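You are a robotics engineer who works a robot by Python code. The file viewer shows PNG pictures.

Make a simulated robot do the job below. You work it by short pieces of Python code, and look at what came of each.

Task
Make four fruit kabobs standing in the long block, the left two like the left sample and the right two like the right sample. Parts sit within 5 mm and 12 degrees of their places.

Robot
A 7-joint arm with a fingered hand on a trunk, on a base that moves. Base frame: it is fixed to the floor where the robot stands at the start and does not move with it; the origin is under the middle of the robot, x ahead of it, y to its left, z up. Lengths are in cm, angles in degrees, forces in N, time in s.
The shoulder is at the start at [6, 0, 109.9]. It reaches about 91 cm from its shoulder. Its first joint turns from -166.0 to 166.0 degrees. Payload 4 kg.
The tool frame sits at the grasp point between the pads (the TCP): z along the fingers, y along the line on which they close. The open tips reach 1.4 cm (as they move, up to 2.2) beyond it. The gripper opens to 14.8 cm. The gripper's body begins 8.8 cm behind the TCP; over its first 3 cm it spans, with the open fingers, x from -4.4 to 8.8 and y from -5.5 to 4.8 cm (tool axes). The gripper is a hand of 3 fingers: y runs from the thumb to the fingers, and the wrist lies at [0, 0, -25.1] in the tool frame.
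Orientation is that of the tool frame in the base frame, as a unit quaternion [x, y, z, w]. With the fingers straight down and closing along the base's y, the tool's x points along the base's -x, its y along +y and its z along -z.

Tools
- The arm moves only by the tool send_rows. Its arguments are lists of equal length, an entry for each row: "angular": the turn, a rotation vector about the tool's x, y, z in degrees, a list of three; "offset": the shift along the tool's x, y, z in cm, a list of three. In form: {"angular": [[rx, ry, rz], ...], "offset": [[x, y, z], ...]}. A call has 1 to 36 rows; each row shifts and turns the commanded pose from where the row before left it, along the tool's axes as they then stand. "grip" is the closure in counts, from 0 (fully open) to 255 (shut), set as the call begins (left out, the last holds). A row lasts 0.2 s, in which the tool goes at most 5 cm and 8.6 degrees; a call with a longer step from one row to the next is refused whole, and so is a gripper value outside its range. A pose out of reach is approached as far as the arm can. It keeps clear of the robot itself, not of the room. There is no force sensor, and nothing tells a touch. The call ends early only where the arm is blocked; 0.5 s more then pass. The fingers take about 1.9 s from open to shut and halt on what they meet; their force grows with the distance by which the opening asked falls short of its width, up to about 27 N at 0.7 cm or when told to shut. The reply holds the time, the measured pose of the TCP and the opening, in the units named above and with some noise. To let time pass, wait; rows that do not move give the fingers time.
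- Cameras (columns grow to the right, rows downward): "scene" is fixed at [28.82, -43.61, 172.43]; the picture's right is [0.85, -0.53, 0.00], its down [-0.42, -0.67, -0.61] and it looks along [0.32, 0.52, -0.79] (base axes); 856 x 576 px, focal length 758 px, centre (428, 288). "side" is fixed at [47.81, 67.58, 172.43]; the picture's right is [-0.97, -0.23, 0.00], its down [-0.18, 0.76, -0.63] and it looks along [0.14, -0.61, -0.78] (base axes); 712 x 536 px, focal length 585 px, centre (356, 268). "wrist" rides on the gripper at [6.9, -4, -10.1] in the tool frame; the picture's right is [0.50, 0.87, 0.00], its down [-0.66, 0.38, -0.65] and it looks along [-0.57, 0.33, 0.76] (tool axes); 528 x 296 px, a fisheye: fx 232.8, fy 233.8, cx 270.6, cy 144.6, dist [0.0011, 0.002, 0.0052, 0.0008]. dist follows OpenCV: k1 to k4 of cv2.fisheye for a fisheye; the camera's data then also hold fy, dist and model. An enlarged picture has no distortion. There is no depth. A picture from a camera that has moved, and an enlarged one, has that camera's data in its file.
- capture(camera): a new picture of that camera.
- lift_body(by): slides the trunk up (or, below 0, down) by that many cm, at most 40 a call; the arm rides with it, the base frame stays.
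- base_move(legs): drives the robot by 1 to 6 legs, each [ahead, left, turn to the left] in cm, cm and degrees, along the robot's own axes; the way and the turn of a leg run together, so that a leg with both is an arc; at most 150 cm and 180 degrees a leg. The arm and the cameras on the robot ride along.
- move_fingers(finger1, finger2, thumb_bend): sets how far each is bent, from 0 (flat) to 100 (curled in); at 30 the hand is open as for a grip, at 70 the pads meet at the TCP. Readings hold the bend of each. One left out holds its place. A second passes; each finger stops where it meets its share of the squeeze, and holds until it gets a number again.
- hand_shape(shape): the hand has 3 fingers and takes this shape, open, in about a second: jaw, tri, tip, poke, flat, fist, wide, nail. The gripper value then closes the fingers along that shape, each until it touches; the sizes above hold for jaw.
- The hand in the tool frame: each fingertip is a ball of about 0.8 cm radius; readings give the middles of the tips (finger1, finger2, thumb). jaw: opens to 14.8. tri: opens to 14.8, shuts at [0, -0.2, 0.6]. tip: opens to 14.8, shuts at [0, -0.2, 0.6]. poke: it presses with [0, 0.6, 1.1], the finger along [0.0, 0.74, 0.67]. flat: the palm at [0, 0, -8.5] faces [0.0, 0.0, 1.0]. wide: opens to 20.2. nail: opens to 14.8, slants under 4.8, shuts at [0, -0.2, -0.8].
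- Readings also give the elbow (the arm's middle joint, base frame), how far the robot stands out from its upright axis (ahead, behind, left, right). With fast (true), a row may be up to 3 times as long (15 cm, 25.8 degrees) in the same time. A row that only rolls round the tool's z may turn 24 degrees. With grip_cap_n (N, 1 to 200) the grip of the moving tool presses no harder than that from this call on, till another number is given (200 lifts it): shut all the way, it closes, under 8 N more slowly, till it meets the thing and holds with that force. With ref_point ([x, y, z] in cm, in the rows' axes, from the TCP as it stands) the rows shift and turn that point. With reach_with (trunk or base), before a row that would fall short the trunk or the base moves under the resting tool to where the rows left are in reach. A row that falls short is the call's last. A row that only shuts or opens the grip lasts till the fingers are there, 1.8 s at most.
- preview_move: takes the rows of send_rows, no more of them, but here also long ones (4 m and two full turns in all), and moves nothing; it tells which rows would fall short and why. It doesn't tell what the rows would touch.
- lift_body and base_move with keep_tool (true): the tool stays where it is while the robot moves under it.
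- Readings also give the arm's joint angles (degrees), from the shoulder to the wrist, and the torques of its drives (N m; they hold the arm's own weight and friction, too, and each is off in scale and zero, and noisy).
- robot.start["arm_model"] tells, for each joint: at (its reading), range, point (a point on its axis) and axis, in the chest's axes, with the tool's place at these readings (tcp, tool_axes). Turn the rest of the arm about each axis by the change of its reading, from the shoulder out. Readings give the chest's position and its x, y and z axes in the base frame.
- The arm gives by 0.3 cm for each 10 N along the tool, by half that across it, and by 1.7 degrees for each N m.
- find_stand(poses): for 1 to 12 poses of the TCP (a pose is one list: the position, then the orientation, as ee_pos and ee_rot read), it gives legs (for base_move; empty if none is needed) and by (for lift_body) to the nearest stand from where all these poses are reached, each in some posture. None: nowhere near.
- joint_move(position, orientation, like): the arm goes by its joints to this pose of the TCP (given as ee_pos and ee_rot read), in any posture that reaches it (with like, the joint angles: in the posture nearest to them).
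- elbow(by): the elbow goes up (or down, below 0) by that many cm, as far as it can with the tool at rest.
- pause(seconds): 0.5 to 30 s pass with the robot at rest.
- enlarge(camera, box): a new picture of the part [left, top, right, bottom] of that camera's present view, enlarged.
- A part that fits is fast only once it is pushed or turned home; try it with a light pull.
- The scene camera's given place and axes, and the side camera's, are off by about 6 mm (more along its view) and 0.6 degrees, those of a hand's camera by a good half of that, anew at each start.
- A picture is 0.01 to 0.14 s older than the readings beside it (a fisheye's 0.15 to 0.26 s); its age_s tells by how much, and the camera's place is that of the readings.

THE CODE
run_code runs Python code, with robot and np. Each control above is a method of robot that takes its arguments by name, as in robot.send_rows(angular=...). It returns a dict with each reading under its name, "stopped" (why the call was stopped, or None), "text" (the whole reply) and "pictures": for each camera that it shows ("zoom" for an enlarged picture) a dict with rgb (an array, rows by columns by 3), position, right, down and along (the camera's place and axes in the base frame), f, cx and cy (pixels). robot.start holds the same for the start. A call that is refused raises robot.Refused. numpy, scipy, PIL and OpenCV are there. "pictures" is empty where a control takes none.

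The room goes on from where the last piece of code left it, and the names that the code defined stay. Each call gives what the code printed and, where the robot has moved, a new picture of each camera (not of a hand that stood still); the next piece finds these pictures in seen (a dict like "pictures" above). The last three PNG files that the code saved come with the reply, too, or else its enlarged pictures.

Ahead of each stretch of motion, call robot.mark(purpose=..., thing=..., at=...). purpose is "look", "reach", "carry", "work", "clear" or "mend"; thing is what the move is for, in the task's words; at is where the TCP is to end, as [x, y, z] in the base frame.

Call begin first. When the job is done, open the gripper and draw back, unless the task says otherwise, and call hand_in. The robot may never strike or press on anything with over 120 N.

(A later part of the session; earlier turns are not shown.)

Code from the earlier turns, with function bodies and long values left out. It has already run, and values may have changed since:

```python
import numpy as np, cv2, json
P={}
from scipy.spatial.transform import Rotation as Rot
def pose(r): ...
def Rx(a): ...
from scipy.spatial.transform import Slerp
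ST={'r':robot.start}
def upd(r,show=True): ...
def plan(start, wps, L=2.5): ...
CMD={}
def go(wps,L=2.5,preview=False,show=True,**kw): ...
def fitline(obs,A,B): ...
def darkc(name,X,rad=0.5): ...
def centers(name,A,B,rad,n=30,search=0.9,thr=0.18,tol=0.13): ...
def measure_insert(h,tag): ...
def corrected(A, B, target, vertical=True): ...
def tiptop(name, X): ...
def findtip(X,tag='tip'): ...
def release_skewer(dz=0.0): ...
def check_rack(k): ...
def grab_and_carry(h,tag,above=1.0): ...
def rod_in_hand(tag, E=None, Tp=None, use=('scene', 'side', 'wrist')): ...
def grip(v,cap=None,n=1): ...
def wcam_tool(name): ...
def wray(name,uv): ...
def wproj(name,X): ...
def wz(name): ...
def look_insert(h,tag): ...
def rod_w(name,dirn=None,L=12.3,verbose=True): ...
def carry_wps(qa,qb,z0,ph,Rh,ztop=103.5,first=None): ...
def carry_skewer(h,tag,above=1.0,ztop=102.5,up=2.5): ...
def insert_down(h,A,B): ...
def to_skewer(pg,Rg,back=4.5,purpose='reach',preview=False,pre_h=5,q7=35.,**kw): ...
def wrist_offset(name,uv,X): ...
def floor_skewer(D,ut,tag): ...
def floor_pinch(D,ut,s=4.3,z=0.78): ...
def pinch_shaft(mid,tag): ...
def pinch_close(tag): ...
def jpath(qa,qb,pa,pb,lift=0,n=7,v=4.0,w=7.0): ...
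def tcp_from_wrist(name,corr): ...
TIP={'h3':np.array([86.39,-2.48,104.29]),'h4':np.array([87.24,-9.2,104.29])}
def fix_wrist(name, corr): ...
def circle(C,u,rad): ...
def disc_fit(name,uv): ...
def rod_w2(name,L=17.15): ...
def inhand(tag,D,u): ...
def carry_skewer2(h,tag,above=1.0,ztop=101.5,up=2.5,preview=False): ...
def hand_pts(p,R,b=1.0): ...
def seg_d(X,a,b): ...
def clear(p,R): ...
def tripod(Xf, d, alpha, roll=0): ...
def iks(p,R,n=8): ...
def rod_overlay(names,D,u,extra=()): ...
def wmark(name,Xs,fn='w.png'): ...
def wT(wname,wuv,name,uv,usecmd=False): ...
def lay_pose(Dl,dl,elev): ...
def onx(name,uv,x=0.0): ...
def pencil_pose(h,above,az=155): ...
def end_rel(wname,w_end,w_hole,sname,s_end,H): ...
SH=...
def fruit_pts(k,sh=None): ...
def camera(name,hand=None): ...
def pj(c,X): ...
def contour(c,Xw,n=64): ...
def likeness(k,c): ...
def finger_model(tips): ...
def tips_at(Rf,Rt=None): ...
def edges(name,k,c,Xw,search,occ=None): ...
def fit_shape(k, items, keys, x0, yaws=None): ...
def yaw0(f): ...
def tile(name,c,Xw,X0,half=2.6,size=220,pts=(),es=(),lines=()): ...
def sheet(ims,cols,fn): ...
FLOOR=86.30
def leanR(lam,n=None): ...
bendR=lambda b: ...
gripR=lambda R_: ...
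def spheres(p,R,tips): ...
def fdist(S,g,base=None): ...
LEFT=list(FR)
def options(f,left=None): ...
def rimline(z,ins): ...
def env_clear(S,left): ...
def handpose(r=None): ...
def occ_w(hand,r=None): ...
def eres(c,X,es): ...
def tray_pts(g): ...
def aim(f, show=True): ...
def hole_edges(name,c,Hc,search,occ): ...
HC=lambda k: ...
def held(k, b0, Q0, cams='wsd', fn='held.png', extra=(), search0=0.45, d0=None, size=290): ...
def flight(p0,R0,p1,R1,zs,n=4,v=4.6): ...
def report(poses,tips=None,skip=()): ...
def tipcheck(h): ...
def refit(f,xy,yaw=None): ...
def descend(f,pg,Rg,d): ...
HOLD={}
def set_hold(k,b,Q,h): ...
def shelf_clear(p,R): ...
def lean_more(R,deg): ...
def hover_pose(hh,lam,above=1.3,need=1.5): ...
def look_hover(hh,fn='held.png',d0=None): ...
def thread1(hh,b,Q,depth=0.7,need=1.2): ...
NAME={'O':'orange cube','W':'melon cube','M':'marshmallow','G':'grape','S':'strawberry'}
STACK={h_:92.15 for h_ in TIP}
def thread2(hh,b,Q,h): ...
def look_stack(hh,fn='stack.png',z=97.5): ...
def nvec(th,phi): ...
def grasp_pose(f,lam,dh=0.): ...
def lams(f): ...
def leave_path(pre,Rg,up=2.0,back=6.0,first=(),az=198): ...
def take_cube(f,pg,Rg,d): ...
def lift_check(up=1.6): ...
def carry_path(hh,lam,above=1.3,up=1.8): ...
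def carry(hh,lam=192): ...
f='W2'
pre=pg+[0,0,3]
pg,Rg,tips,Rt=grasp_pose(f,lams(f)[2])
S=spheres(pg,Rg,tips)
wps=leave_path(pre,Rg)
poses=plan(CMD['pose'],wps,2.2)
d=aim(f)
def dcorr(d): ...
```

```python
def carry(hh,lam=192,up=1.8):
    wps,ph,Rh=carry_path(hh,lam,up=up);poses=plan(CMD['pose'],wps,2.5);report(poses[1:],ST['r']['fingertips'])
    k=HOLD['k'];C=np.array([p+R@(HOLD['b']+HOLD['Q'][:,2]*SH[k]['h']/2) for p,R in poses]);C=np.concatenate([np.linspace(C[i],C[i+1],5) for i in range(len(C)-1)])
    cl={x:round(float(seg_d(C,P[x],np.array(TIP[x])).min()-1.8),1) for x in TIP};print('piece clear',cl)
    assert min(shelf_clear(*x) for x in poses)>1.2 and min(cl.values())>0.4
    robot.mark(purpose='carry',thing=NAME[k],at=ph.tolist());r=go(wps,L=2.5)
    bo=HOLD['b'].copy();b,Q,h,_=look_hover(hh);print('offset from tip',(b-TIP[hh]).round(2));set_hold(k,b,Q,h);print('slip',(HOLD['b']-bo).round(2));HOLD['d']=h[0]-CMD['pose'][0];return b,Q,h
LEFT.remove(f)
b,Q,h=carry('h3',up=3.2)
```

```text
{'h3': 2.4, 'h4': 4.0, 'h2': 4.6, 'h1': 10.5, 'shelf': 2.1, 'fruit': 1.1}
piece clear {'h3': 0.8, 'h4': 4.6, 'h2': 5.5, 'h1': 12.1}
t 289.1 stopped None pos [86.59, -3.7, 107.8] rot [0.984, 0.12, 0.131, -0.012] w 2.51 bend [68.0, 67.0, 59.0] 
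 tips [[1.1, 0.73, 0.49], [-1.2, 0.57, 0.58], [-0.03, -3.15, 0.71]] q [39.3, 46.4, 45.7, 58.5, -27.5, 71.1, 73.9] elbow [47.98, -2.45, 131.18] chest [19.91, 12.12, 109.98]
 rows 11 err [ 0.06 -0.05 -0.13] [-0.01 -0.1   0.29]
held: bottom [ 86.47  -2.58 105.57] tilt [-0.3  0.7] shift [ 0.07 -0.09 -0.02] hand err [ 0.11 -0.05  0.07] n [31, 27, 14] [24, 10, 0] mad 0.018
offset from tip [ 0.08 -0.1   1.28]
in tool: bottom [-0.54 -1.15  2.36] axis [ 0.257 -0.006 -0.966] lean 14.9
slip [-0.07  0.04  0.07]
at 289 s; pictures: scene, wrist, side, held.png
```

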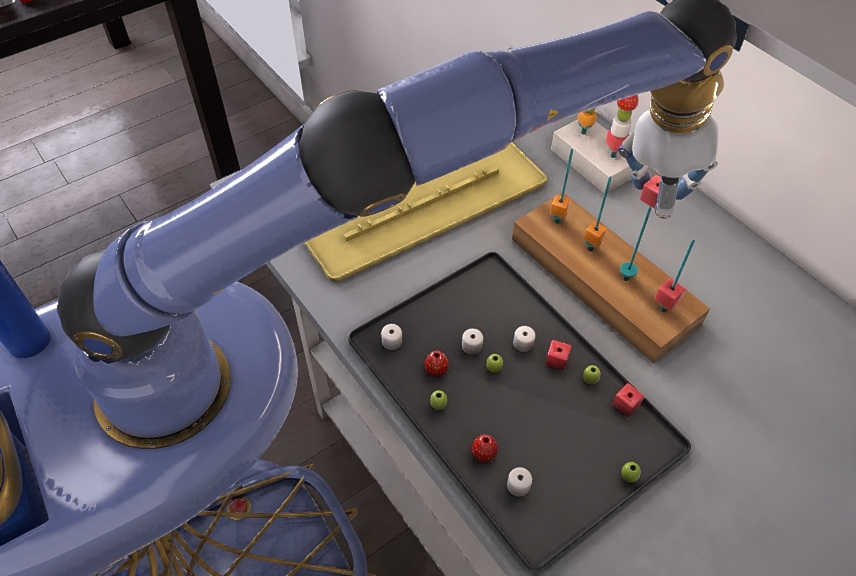

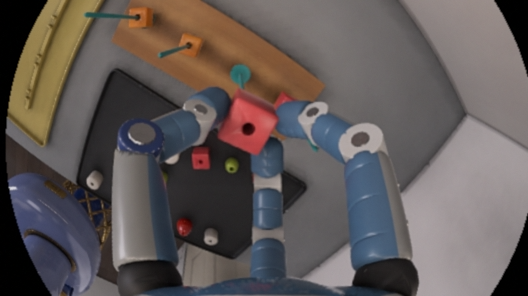

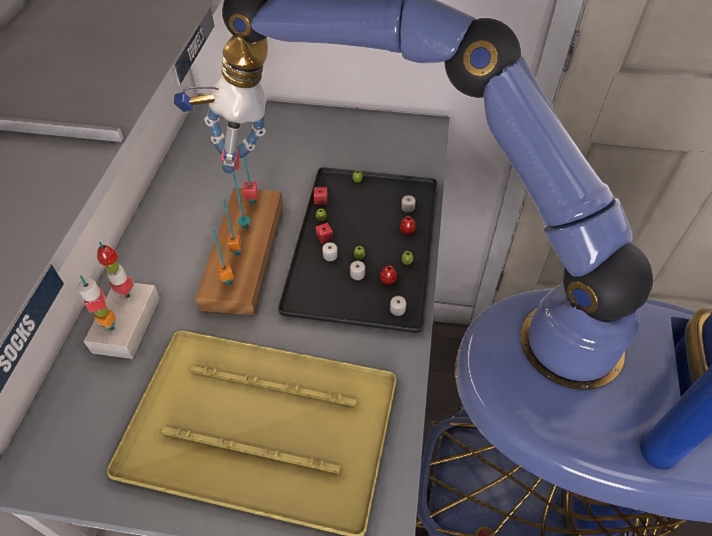

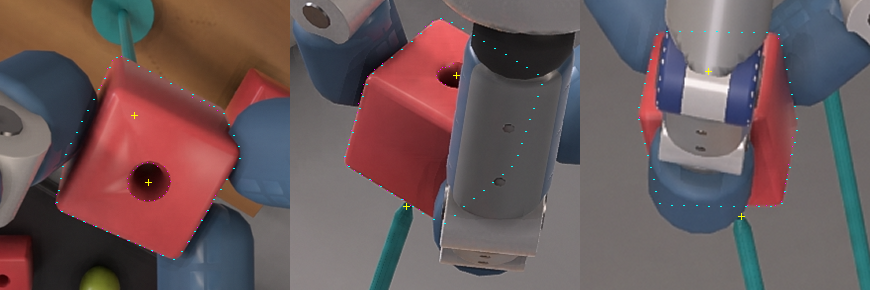

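```python
def threaded(hh,b,Q,h):
    o=b-np.array(TIP[hh]);sl=h[1].T@(b-h[0])-HOLD['b'];an=np.degrees(np.arccos(min(1,(h[1].T@Q[:,2])@HOLD['Q'][:,2])))
    ok=np.linalg.norm(o[:2])<0.3 and o[2]<-0.4 and np.linalg.norm(sl)<0.25 and an<4;print('threaded',ok,round(an,1));return ok
b,Q,h=thread1('h3',b,Q)
if threaded('h3',b,Q,h):
    r=thread2('h3',b,Q,h)
    robot.mark(purpose='clear',thing='melon cube',at=CMD['pose'][0].tolist())
    r=upd(robot.move_fingers(thumb_bend=53))
    look_stack('h3',z=95)
for g in ['M2','M3','M1','G1','G2']: print(g,[o for o in options(g) if 150<=o[0]<=240])
```

```text
extra lean 0.0 move [-0.08  0.1  -0.83]
t 290.3 stopped None pos [86.61, -3.74, 106.01] rot [0.984, 0.119, 0.128, -0.015] w 2.51 bend [68.0, 67.0, 59.0] 
 tips [[1.1, 0.73, 0.49], [-1.2, 0.57, 0.58], [-0.03, -3.15, 0.71]] q [39.6, 46.9, 45.1, 61.0, -27.5, 68.7, 74.2] elbow [47.94, -2.64, 131.18] chest [19.91, 12.12, 109.98]
 rows 5 err [ 0.14 -0.16  0.08] [-0.44 -0.06  0.22]
[ 0.03 -0.06  0.09  0.31  0.07  0.05  0.03]
held: bottom [ 86.45  -2.55 103.71] tilt [-0.1  0.5] shift [ 0.17 -0.11  0.19] hand err [ 0.2  -0.08  0.27] n [34, 28, 13] [24, 11, 0] mad 0.015
offset from tip [ 0.06 -0.07 -0.58] slip in tool [-0.05  0.03  0.06]
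threaded True 0.3
release with bottom at 93.92 slide 1.77
t 292.4 stopped None pos [86.36, -3.53, 96.29] rot [0.985, 0.118, 0.128, -0.018] w 2.51 bend [68.0, 67.0, 59.0] 
 tips [[1.1, 0.73, 0.49], [-1.2, 0.57, 0.58], [-0.03, -3.15, 0.71]] q [41.2, 51.6, 43.2, 71.1, -30.9, 55.7, 76.8] elbow [48.63, -4.68, 128.83] chest [19.91, 12.12, 109.92]
 rows 8 err [-0.06  0.    0.15] [-0.08  0.    0.14]
[ 0.27 -0.91  0.52  0.42  0.02  0.07  0.  ]
t 293.3 stopped None pos [86.36, -3.54, 96.33] rot [0.985, 0.118, 0.128, -0.018] w 3.3 bend [67.0, 67.0, 54.0] 
 tips [[1.17, 0.62, 0.64], [-1.24, 0.76, 0.65], [-0.04, -4.04, 0.77]] q [41.2, 51.5, 43.2, 71.1, -30.9, 55.7, 76.8] elbow [48.63, -4.68, 128.83] chest [19.91, 12.12, 109.92]
M2 [(150, -0.47, 'S1'), (155, -0.37, 'S1'), (160, -0.16, 'S1'), (165, 0.11, 'S1'), (170, 0.41, 'S1'), (175, 0.71, 'S1'), (180, 1.03, 'S1'), (185, 1.35, 'S1'), (190, 1.32, 'G1'), (195, 1.08, 'G1'), (200, 0.83, 'G1'), (205, 0.57, 'G1'), (210, 0.29, 'G1'), (215, 0.02, 'G1'), (220, -0.23, 'G1'), (225, -0.46, 'G1'), (230, -0.69, 'G1'), (235, -0.85, 'G1'), (240, -0.94, 'G1')]
M3 [(150, -0.03, 'G1'), (155, -0.08, 'G1'), (160, -0.05, 'G1'), (165, 0.08, 'G1'), (170, 0.26, 'W1'), (175, 0.44, 'W1'), (180, 0.64, 'W1'), (185, 0.86, 'W1'), (190, 1.08, 'W1'), (195, 1.32, 'W1'), (200, 1.42, 'M2'), (205, 1.2, 'M2'), (210, 1.03, 'M2'), (215, 0.74, 'W1'), (220, 0.41, 'W1'), (225, 0.08, 'W1'), (230, -0.23, 'W1'), (235, -0.51, 'W1'), (240, -0.7, 'W1')]
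M1 [(150, 0.51, 'rim'), (155, 0.54, 'rim'), (160, 0.58, 'rim'), (165, 0.64, 'rim'), (170, 0.71, 'rim'), (175, 0.73, 'rim'), (180, 0.75, 'rim'), (185, 0.77, 'rim'), (190, 0.82, 'rim'), (195, 0.88, 'rim'), (200, 0.96, 'rim'), (205, 1.06, 'rim'), (210, 1.17, 'rim'), (215, 1.3, 'rim'), (220, 1.4, 'rim'), (225, 1.27, 'rim'), (230, 1.16, 'rim'), (235, 1.06, 'rim'), (240, 0.98, 'rim')]
G1 [(150, -0.5, 'M2'), (155, -0.71, 'M2'), (160, -0.87, 'M2'), (165, -0.92, 'M2'), (170, -0.92, 'M2'), (175, -0.92, 'M2'), (180, -0.92, 'M2'), (185, -0.84, 'M2'), (190, -0.66, 'M2'), (195, -0.44, 'M2'), (200, -0.2, 'M2'), (205, 0.06, 'M2'), (210, 0.32, 'M2'), (215, 0.58, 'M2'), (220, 0.82, 'M2'), (225, 0.94, 'M3'), (230, 1.02, 'M3'), (235, 1.14, 'M3'), (240, 1.27, 'M3')]
G2 [(150, 0.3, 'rim'), (155, 0.32, 'rim'), (160, 0.35, 'rim'), (165, 0.4, 'rim'), (170, 0.47, 'rim'), (175, 0.55, 'rim'), (180, 0.64, 'rim'), (185, 0.75, 'rim'), (190, 0.87, 'rim'), (195, 1.01, 'rim'), (200, 1.17, 'rim'), (205, 1.35, 'rim'), (210, 1.34, 'rim'), (215, 1.21, 'rim'), (220, 1.08, 'rim'), (225, 0.97, 'rim'), (230, 0.87, 'rim'), (235, 0.78, 'rim'), (240, 0.71, 'rim')]
at 293 s; pictures: scene, wrist, side, held.png, stack.png
```

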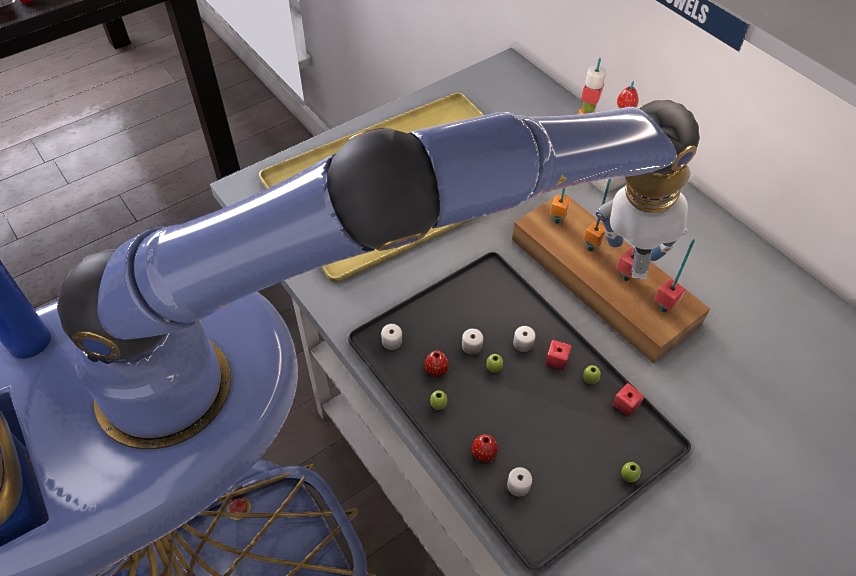

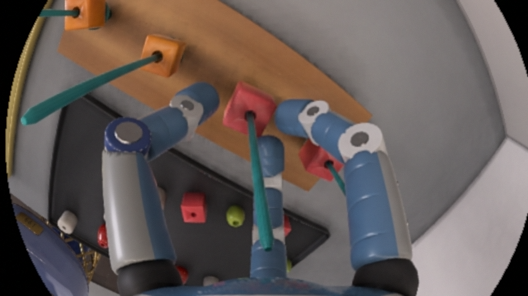

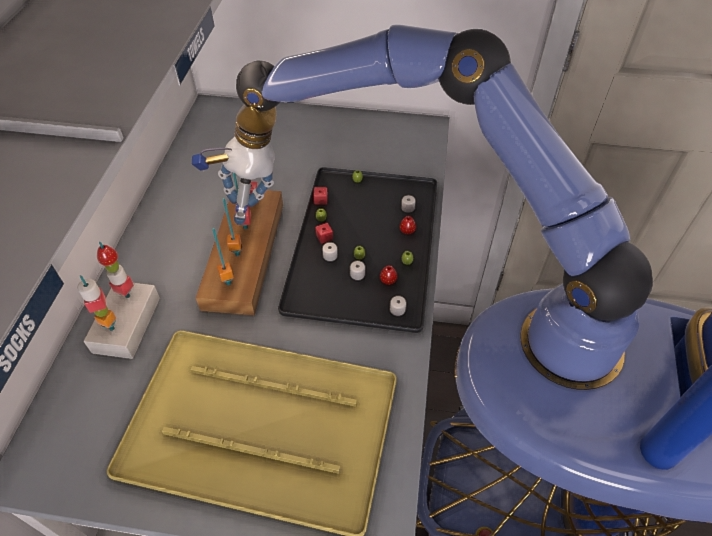

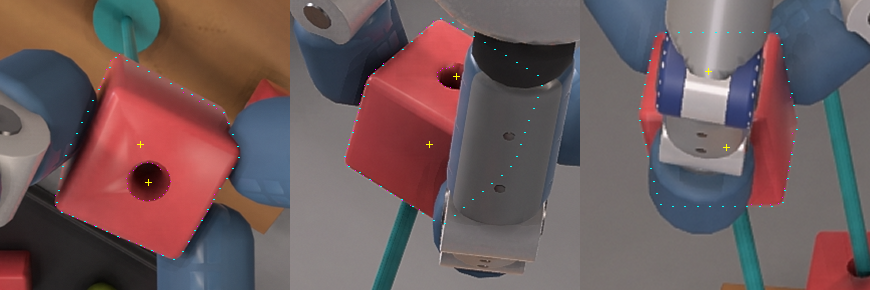

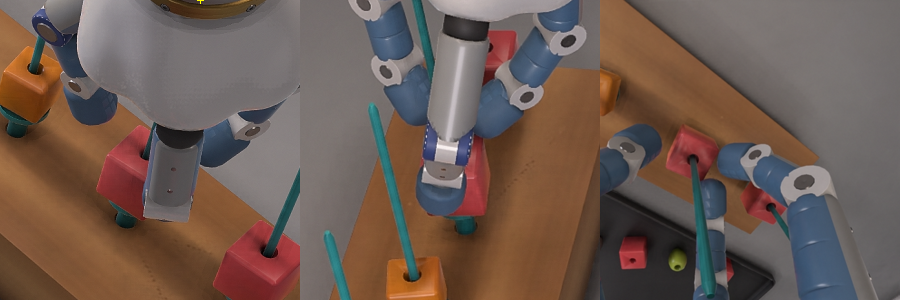

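```python
STACK['h3']+=2.57
f='M2';pg,Rg,tips,Rt=grasp_pose(f,187);pre=pg+[0,0,3]
wps=leave_path(pre,Rg);poses=plan(CMD['pose'],wps,2.2);report([CMD['pose']]+poses,tips);report([CMD['pose']]+poses,tips_at(2.6,4.0))
print(gripR(2.6),pg)
robot.mark(purpose='reach',thing='marshmallow',at=pg.tolist())
r=go(wps,L=2.2,grip=gripR(2.6),grip_cap_n=5)
d=aim(f)
```

```text
{'h3': 0.5, 'h4': 1.7, 'h2': 1.9, 'h1': 8.3, 'shelf': 6.4, 'fruit': 1.0}
{'h3': 0.5, 'h4': 1.7, 'h2': 1.3, 'h1': 7.6, 'shelf': 6.4, 'fruit': 1.0}
193 [63.30115245  1.11600806 88.38088858]
t 295.7 stopped None pos [63.27, 1.07, 91.44] rot [0.981, 0.145, 0.125, 0.001] w 3.54 bend [60.0, 60.0, 60.0] 
 tips [[2.08, 1.29, 0.64], [-2.22, 1.24, 0.62], [0.0, -2.55, 0.64]] q [64.3, 23.3, 48.8, 131.4, -29.4, 22.1, 79.7] elbow [35.12, -0.54, 139.41] chest [19.9, 12.13, 109.95]
 rows 10 err [-0.03 -0.05  0.06] [ 0.26  0.17 -0.15]
hand error [-0.08 -0.14  0.15] reading [-0.03 -0.05  0.06] [('M2', 54), ('M1', 14), ('M3', 61), ('W1', 49), ('S1', 40), ('G1', 29), ('G2', 51), ('G3', 37)] mad 0.007
at 296 s; pictures: scene, wrist, side, aim.png
```

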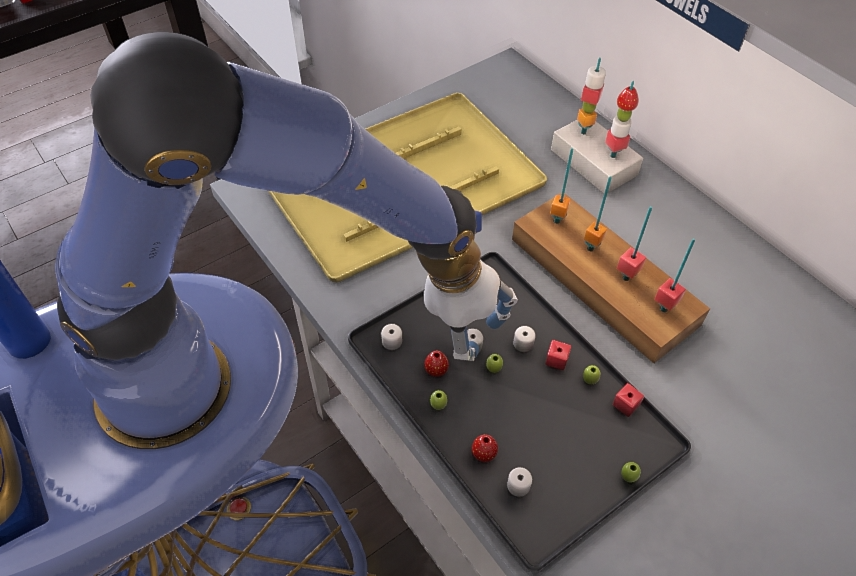

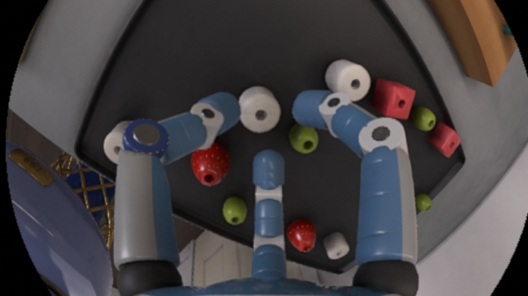

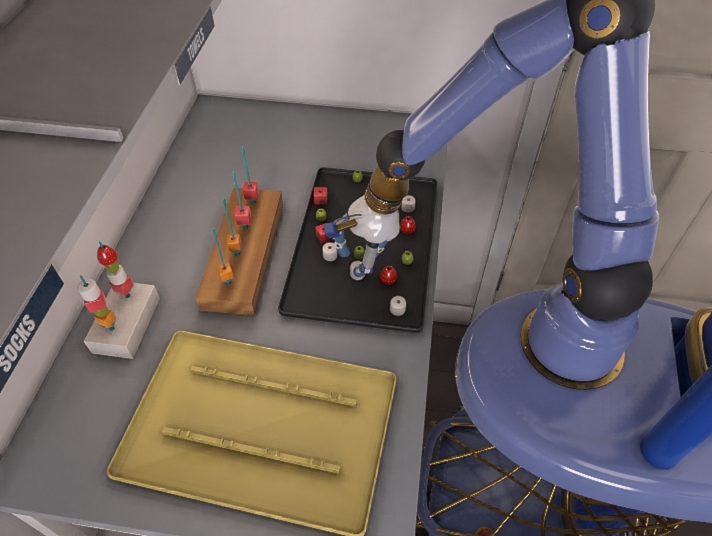

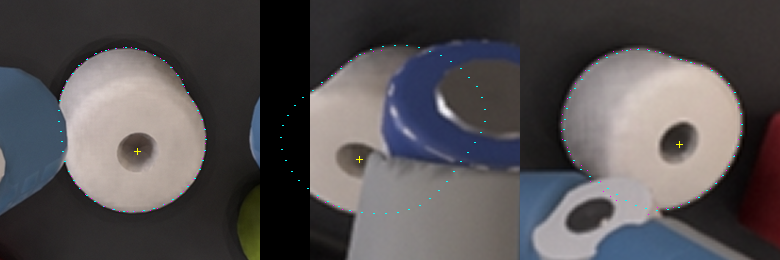

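```python
def take_round(f,pg,Rg,d,cap=5):
    k=f[0];r=descend(f,pg,Rg,d);b0=np.array([P[f][0],P[f][1],FLOOR])
    r=grip(255,cap);print(r['joint torques'])
    b,Q,h,_=held(k,b0,np.eye(3),d0=d);set_hold(k,b,Q,h);return b,Q,h
dd=dcorr(d);dd[2]*=0.5
b,Q,h=take_round(f,pg,Rg,dd)
```

```text
t 297.2 stopped None pos [63.39, 1.08, 88.52] rot [0.981, 0.145, 0.125, 0.001] w 3.54 bend [60.0, 61.0, 60.0] 
 tips [[2.08, 1.29, 0.64], [-2.22, 1.24, 0.62], [0.0, -2.55, 0.64]] q [55.8, 26.7, 39.7, 131.8, -35.1, 17.0, 84.9] elbow [37.83, -1.32, 138.8] chest [19.9, 12.13, 109.95]
 rows 5 err [ 0.03 -0.16  0.22] [ 0.26  0.17 -0.15]
[-0.23, -9.98, 0.82, -3.11, -0.1, -0.33, 0.02]
t 298.5 stopped None pos [63.39, 1.08, 88.5] rot [0.981, 0.145, 0.125, 0.001] w 2.36 bend [65.0, 64.0, 63.0] 
 tips [[1.55, 0.89, 0.52], [-1.69, 0.96, 0.61], [0.01, -1.9, 0.49]] q [55.8, 26.7, 39.6, 131.8, -35.2, 17.0, 84.9] elbow [37.83, -1.32, 138.8] chest [19.9, 12.12, 109.95]
[0.2, -9.69, 1.22, -3.59, 0.01, -0.26, -0.02]
held: bottom [63.6   1.07 86.4 ] tilt [-3.7 -0. ] shift [ 0.06 -0.06  0.1 ] hand err [ 0.12 -0.15 -0.01] n [36, 1, 20] [24, 20, 24] mad 0.007
in tool: bottom [-0.37 -0.03  1.85] axis [ 0.185  0.022 -0.982] lean 10.7
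at 298 s; pictures: scene, wrist, side, held.png
```

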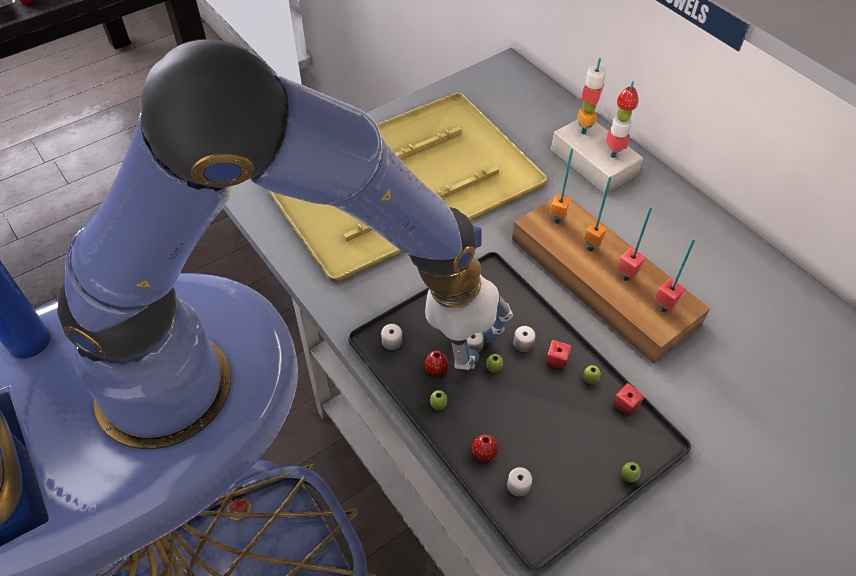

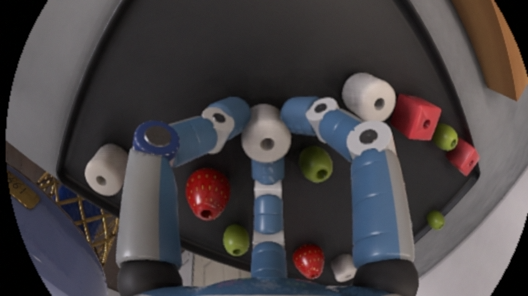

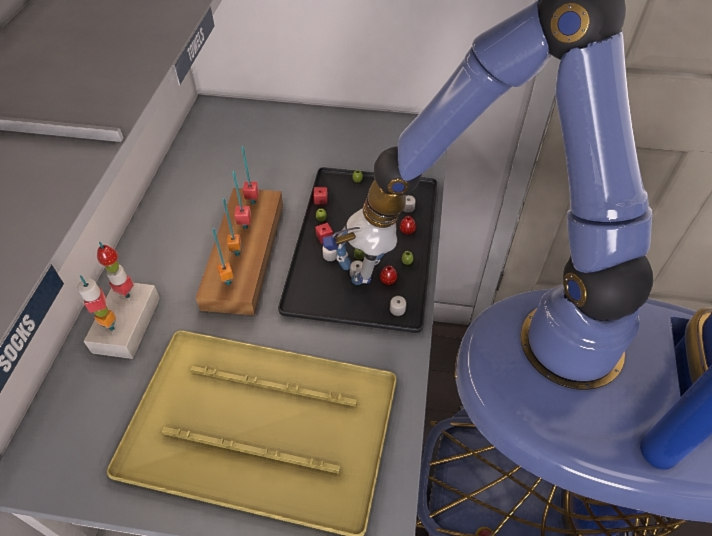

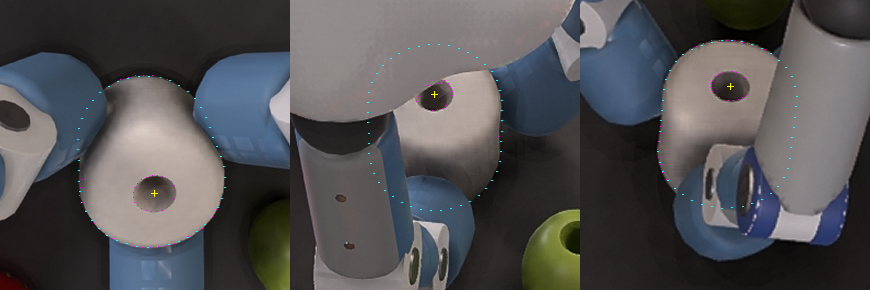

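```python
LEFT.remove(f)
ok=lift_check()
ph,Rh=hover_pose('h4',192);print(HOLD['extra'],shelf_clear(ph,Rh))
ph,Rh=hover_pose('h3',192);print(HOLD['extra'],shelf_clear(ph,Rh))
```

```text
t 299.5 stopped None pos [63.42, 0.99, 89.95] rot [0.981, 0.145, 0.127, 0.003] w 2.4 bend [65.0, 64.0, 63.0] 
 tips [[1.54, 0.83, 0.66], [-1.69, 0.96, 0.61], [0.01, -1.9, 0.49]] q [59.6, 24.9, 43.8, 131.5, -31.9, 19.6, 82.0] elbow [36.35, -1.17, 139.37] chest [19.9, 12.13, 109.95]
 rows 3 err [ 0.06 -0.25  0.05] [ 0.07 -0.09 -0.18]
held: bottom [63.57  1.06 87.95] tilt [-3.7 -0.7] shift [ 0.1  -0.17 -0.07] hand err [ 0.09 -0.17 -0.07] n [34, 4, 19] [24, 24, 24] mad 0.009
in tool: bottom [-0.35 -0.04  1.86] axis [ 0.184  0.037 -0.982] lean 10.8
slip 0.02 0.8
3.0 1.5350450761049785
2.5 1.550039485402678
at 300 s; pictures: scene, wrist, side, lift.png
```

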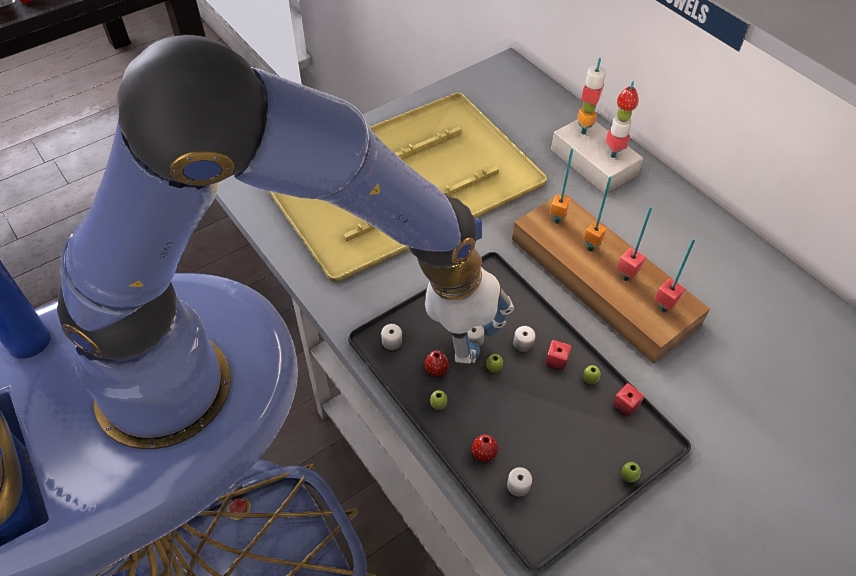

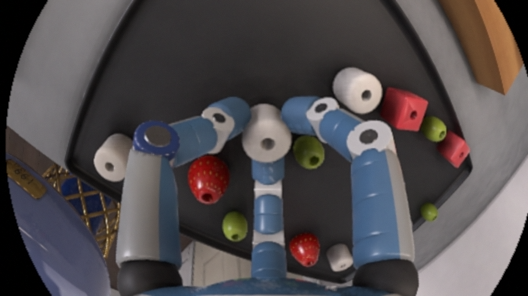

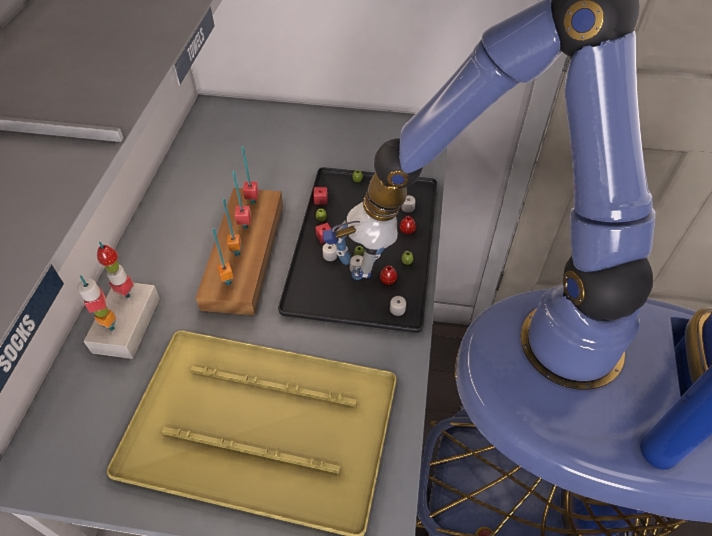

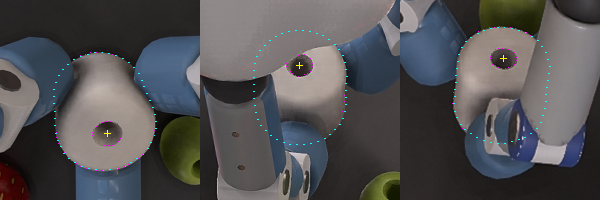

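```python
print(f,LEFT,STACK);print(CMD['pose'][0],pose(ST['r'])[0],HOLD['k'],HOLD['b'].round(2))
r=robot.capture(camera='wrist');print(r['text'][:600])
```

```text
M2 ['M1', 'M3', 'M4', 'W1', 'W3', 'S1', 'S2', 'G1', 'G2', 'G3', 'G4'] {'h3': 94.72, 'h4': 94.72, 'h2': 94.30000000000001, 'h1': 94.30000000000001}
[63.36420854  1.23660188 89.90416219] [63.42  0.99 89.95] M [-0.35 -0.04  1.86]
taken
at 300 s; pictures: none, as the robot has not moved
```

```python
b,Q,h=carry('h3',lam=192)
```

```text
{'h3': 1.8, 'h4': 4.9, 'h2': 4.5, 'h1': 10.0, 'shelf': 1.6, 'fruit': 2.5}
piece clear {'h3': 0.8, 'h4': 5.4, 'h2': 5.3, 'h1': 11.5}
t 302.2 stopped None pos [86.23, -2.65, 107.56] rot [0.973, 0.199, 0.118, 0.0] w 2.47 bend [65.0, 64.0, 63.0] 
 tips [[1.45, 0.88, 0.47], [-1.86, 1.03, 0.49], [0.01, -1.9, 0.49]] q [39.1, 47.3, 48.8, 58.9, -31.1, 73.1, 67.5] elbow [48.01, -2.55, 130.9] chest [19.9, 12.13, 109.97]
 rows 11 err [-0.07 -0.19  0.08] [ 0.19 -0.2  -0.14]
held: bottom [ 86.42  -2.58 105.59] tilt [-4.2 -0.1] shift [-0.  -0.1 -0. ] hand err [-0.02 -0.08 -0.03] n [37, 16, 13] [24, 0, 0] mad 0.009
offset from tip [ 0.03 -0.1   1.3 ]
in tool: bottom [-0.31  0.    1.84] axis [ 0.161  0.022 -0.987] lean 9.4
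slip [ 0.04  0.04 -0.02]
at 302 s; pictures: scene, wrist, side, held.png
```

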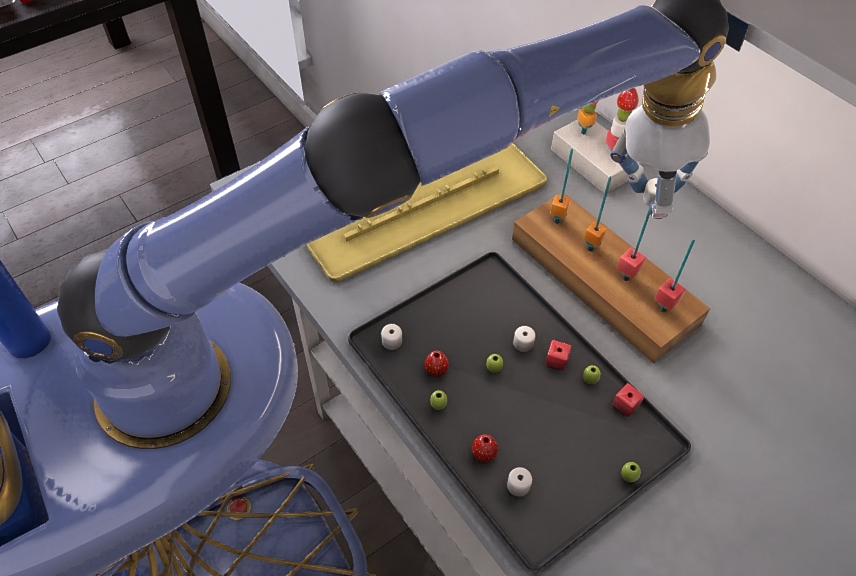

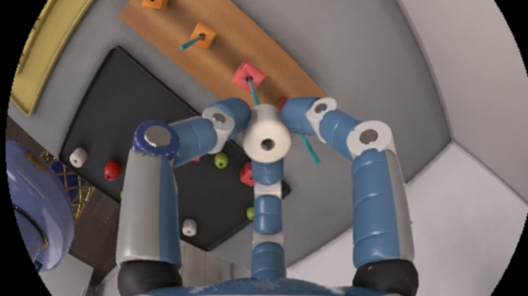

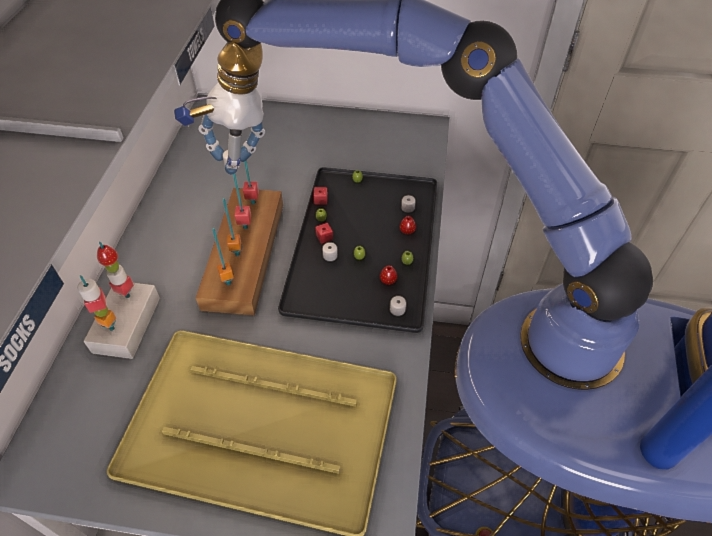

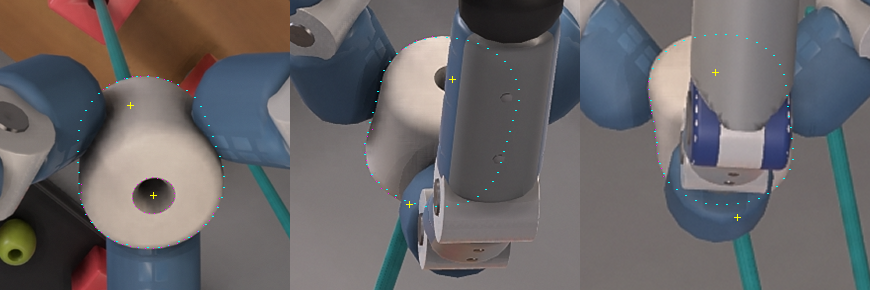

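```python
b,Q,h=thread1('h3',b,Q);ok=threaded('h3',b,Q,h)
```

```text
extra lean 3.5 move [ 0.01  0.11 -0.85]
t 303.4 stopped None pos [86.32, -2.57, 105.54] rot [0.974, 0.199, 0.111, 0.001] w 2.43 bend [65.0, 64.0, 63.0] 
 tips [[1.61, 0.87, 0.57], [-1.76, 1.02, 0.57], [-0.08, -1.96, 0.63]] q [38.8, 48.1, 47.8, 60.8, -31.5, 71.1, 68.1] elbow [48.76, -2.59, 130.67] chest [19.91, 12.12, 109.97]
 rows 5 err [-0.02 -0.21  0.06] [-0.36 -0.12 -0.19]
[-0.48  0.14  0.08 -0.14  0.02 -0.01  0.03]
held: bottom [ 86.44  -2.51 103.6 ] tilt [-3.  -0.2] shift [-0.01 -0.11 -0.01] hand err [-0.01 -0.11 -0.01] n [39, 17, 13] [24, 0, 0] mad 0.009
offset from tip [ 0.05 -0.03 -0.69] slip in tool [-0.01 -0.    0.01]
threaded True 0.4
at 303 s; pictures: scene, wrist, side, held.png
```

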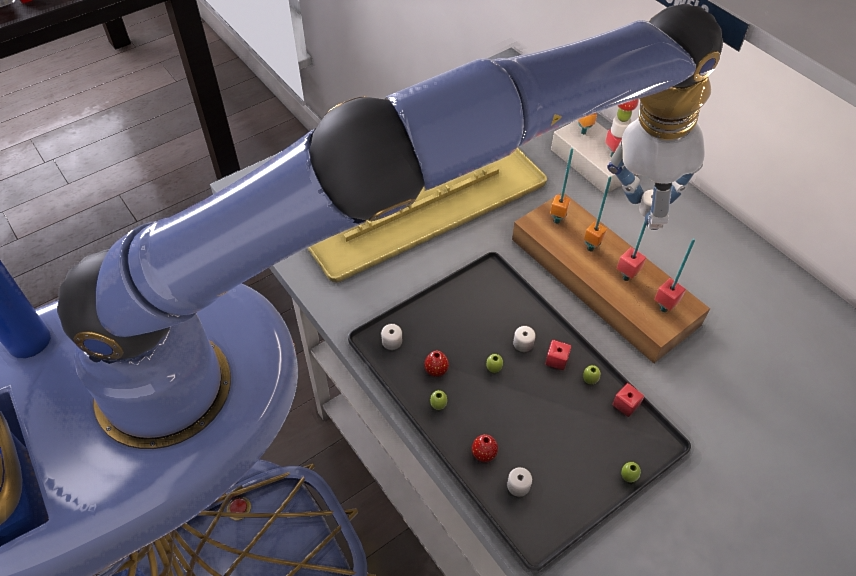

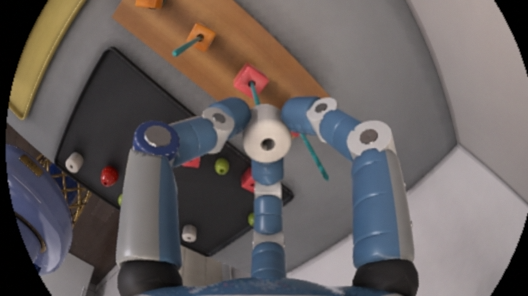

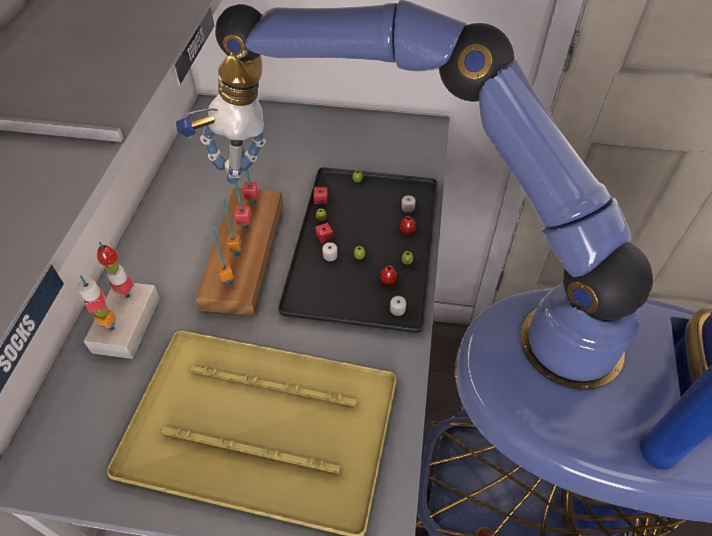

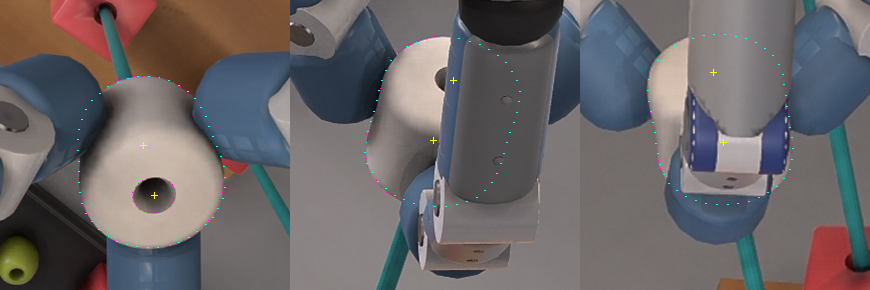

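```python
ON={'h1':['O'],'h2':['O'],'h3':['W'],'h4':['W']};RAD={'O':1.5,'W':1.78,'M':1.37,'G':1.06,'S':1.55}
def stack_clear(S,hh):
    z=92.15;m=99;rho=np.hypot(S[:,0]-TIP[hh][0],S[:,1]-TIP[hh][1])
    for k in ON[hh]:
        z1=z+SH[k]['h'];e=0.35 if k in'GS' else 0.15
        dr=rho-(RAD[k]-e);dz=np.maximum(S[:,2]-(z1-e),z+e-S[:,2])
        dd=np.where((dr>0)|(dz>0),np.hypot(np.maximum(dr,0),np.maximum(dz,0)),np.maximum(dr,dz))-e-S[:,3];m=min(m,dd.min());z=z1
    return m
def dense(poses,n=4):
    out=[]
    for (p0,R0),(p1,R1) in zip(poses[:-1],poses[1:]):
        sl=Slerp([0,1],Rot.from_matrix([R0,R1]))
        out+=[(p0+(p1-p0)*t,sl(t).as_matrix()) for t in np.arange(1,n+1)/n]
    return out
def clear2(poses,tips):
    m={}
    for p,R in poses:
        S=spheres(p,R,tips)
        for x in TIP:
            m[x]=min(m.get(x,99),(seg_d(S[:,:3],P[x],np.array(TIP[x]))-S[:,3]-0.2).min());m['f'+x]=min(m.get('f'+x,99),stack_clear(S,x))
        m['shelf']=min(m.get('shelf',99),shelf_clear(p,R))
    return {k:round(float(v),2) for k,v in m.items() if v<3}
def placed(hh):
    k=HOLD['k'];ON[hh].append(k);STACK[hh]=92.15+sum(SH[x]['h'] for x in ON[hh]);print(hh,ON[hh],STACK[hh])
r=thread2('h3',b,Q,h)
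robot.mark(purpose='clear',thing='marshmallow',at=CMD['pose'][0].tolist())
r=grip(gripR(2.6),5);placed('h3')
look_stack('h3',z=96)
f='M3';print([o for o in options(f) if 180<=o[0]<=215])
pg,Rg,tips,Rt=grasp_pose(f,200);pre=pg+[0,0,3];pc,Rc=CMD['pose'];print(clear2([(pc,Rc)],tips))
for az in (200,210,220,230):
    wps=leave_path(pre,Rg,up=0.6,back=5.5,first=[(pc+[0,0,2.6],Rc,2.0)],az=az);poses=plan(CMD['pose'],wps,2.0);print(az,len(poses),clear2(dense([CMD['pose']]+poses),tips))
```

```text
release with bottom at 95.02 slide 0.3
t 305.5 stopped None pos [86.31, -2.39, 96.92] rot [0.974, 0.199, 0.111, 0.001] w 2.39 bend [65.0, 64.0, 63.0] 
 tips [[1.61, 0.87, 0.57], [-1.76, 0.97, 0.68], [-0.08, -1.96, 0.63]] q [40.0, 52.2, 45.8, 69.7, -34.8, 59.7, 71.1] elbow [48.84, -3.85, 128.38] chest [19.85, 12.13, 109.72]
 rows 8 err [-0.04 -0.06  0.02] [-0.36 -0.12 -0.19]
[ 0.23 -0.76  0.35 -0.1   0.06  0.08 -0.08]
t 306.7 stopped None pos [86.32, -2.39, 96.96] rot [0.974, 0.199, 0.111, 0.001] w 3.52 bend [60.0, 60.0, 60.0] 
 tips [[2.22, 1.29, 0.58], [-2.19, 1.3, 0.54], [-0.01, -2.4, 0.58]] q [40.0, 52.1, 45.8, 69.6, -34.8, 59.7, 71.1] elbow [48.84, -3.85, 128.38] chest [19.85, 12.13, 109.72]
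h3 ['W', 'M'] 97.27000000000001
[(180, 0.64, 'W1'), (185, 0.86, 'W1'), (190, 1.08, 'W1'), (195, 1.32, 'W1'), (200, 1.55, 'W1'), (205, 1.37, 'W1'), (210, 1.06, 'W1'), (215, 0.74, 'W1')]
{'h3': 1.26, 'fh3': 0.12, 'h4': 2.94, 'fh4': 2.89, 'h2': 1.48, 'fh2': 2.48}
200 10 {'h3': -0.08, 'fh3': 0.12, 'fh4': 2.94, 'h2': 1.48, 'fh2': 2.55}
210 10 {'h3': 0.31, 'fh3': 0.12, 'h4': 2.73, 'fh4': 2.94, 'h2': 1.48, 'fh2': 2.56}
220 10 {'h3': 0.71, 'fh3': 0.12, 'h4': 2.11, 'fh4': 2.94, 'h2': 1.48, 'fh2': 2.56}
230 10 {'h3': 1.01, 'fh3': 0.12, 'h4': 1.55, 'fh4': 2.94, 'h2': 1.48, 'fh2': 2.56}
at 307 s; pictures: scene, wrist, side, stack.png
```

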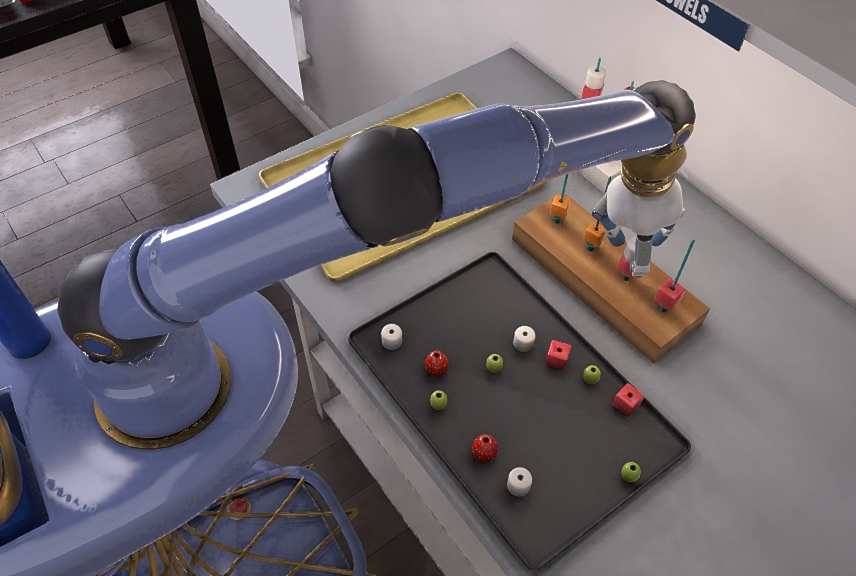

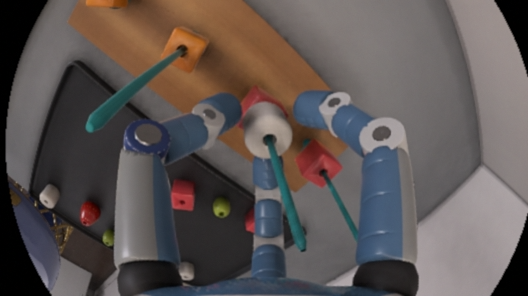

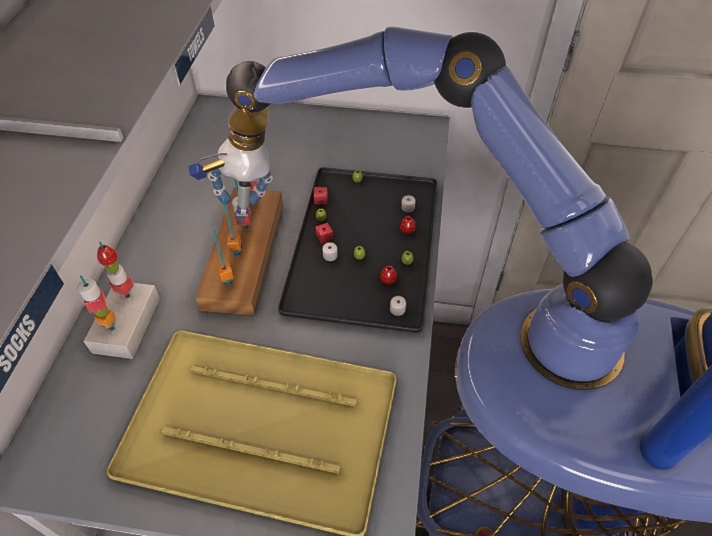

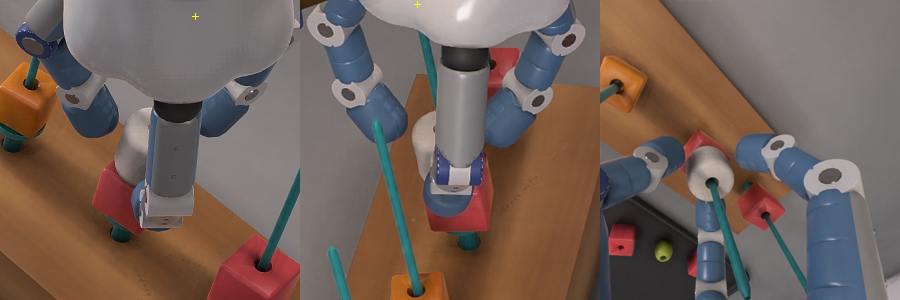

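```python
wps=leave_path(pre,Rg,up=0.6,back=5.5,first=[(pc+[0,0,2.6],Rc,2.0)],az=226);poses=plan(CMD['pose'],wps,2.0);print(clear2(dense([CMD['pose']]+poses),tips));report(poses,tips)
robot.mark(purpose='reach',thing='marshmallow',at=pg.tolist())
r=go(wps,L=2.0)
d=aim(f)
look_stack('h3')
```

```text
{'h3': 0.9, 'fh3': 0.12, 'h4': 1.76, 'fh4': 2.94, 'h2': 1.48, 'fh2': 2.56}
{'h3': 0.9, 'h4': 1.8, 'h2': 1.5, 'h1': 7.4, 'shelf': 3.9, 'fruit': 1.0}
t 309.3 stopped None pos [69.67, -2.32, 91.38] rot [0.958, 0.256, 0.126, -0.012] w 3.57 bend [60.0, 60.0, 60.0] 
 tips [[2.37, 1.28, 0.67], [-2.19, 1.3, 0.54], [0.06, -2.59, 0.59]] q [64.8, 37.1, 51.8, 114.8, -35.1, 33.5, 66.3] elbow [37.98, -6.74, 135.27] chest [19.84, 12.13, 109.77]
 rows 10 err [ 0.19 -0.14 -0.  ] [ 0.13 -0.   -0.06]
hand error [ 0.18 -0.13 -0.05] reading [ 0.19 -0.14 -0.  ] [('M3', 53), ('W1', 29), ('G1', 42), ('G2', 0), ('G3', 16)] mad 0.008
at 309 s; pictures: scene, wrist, side, aim.png, stack.png
```

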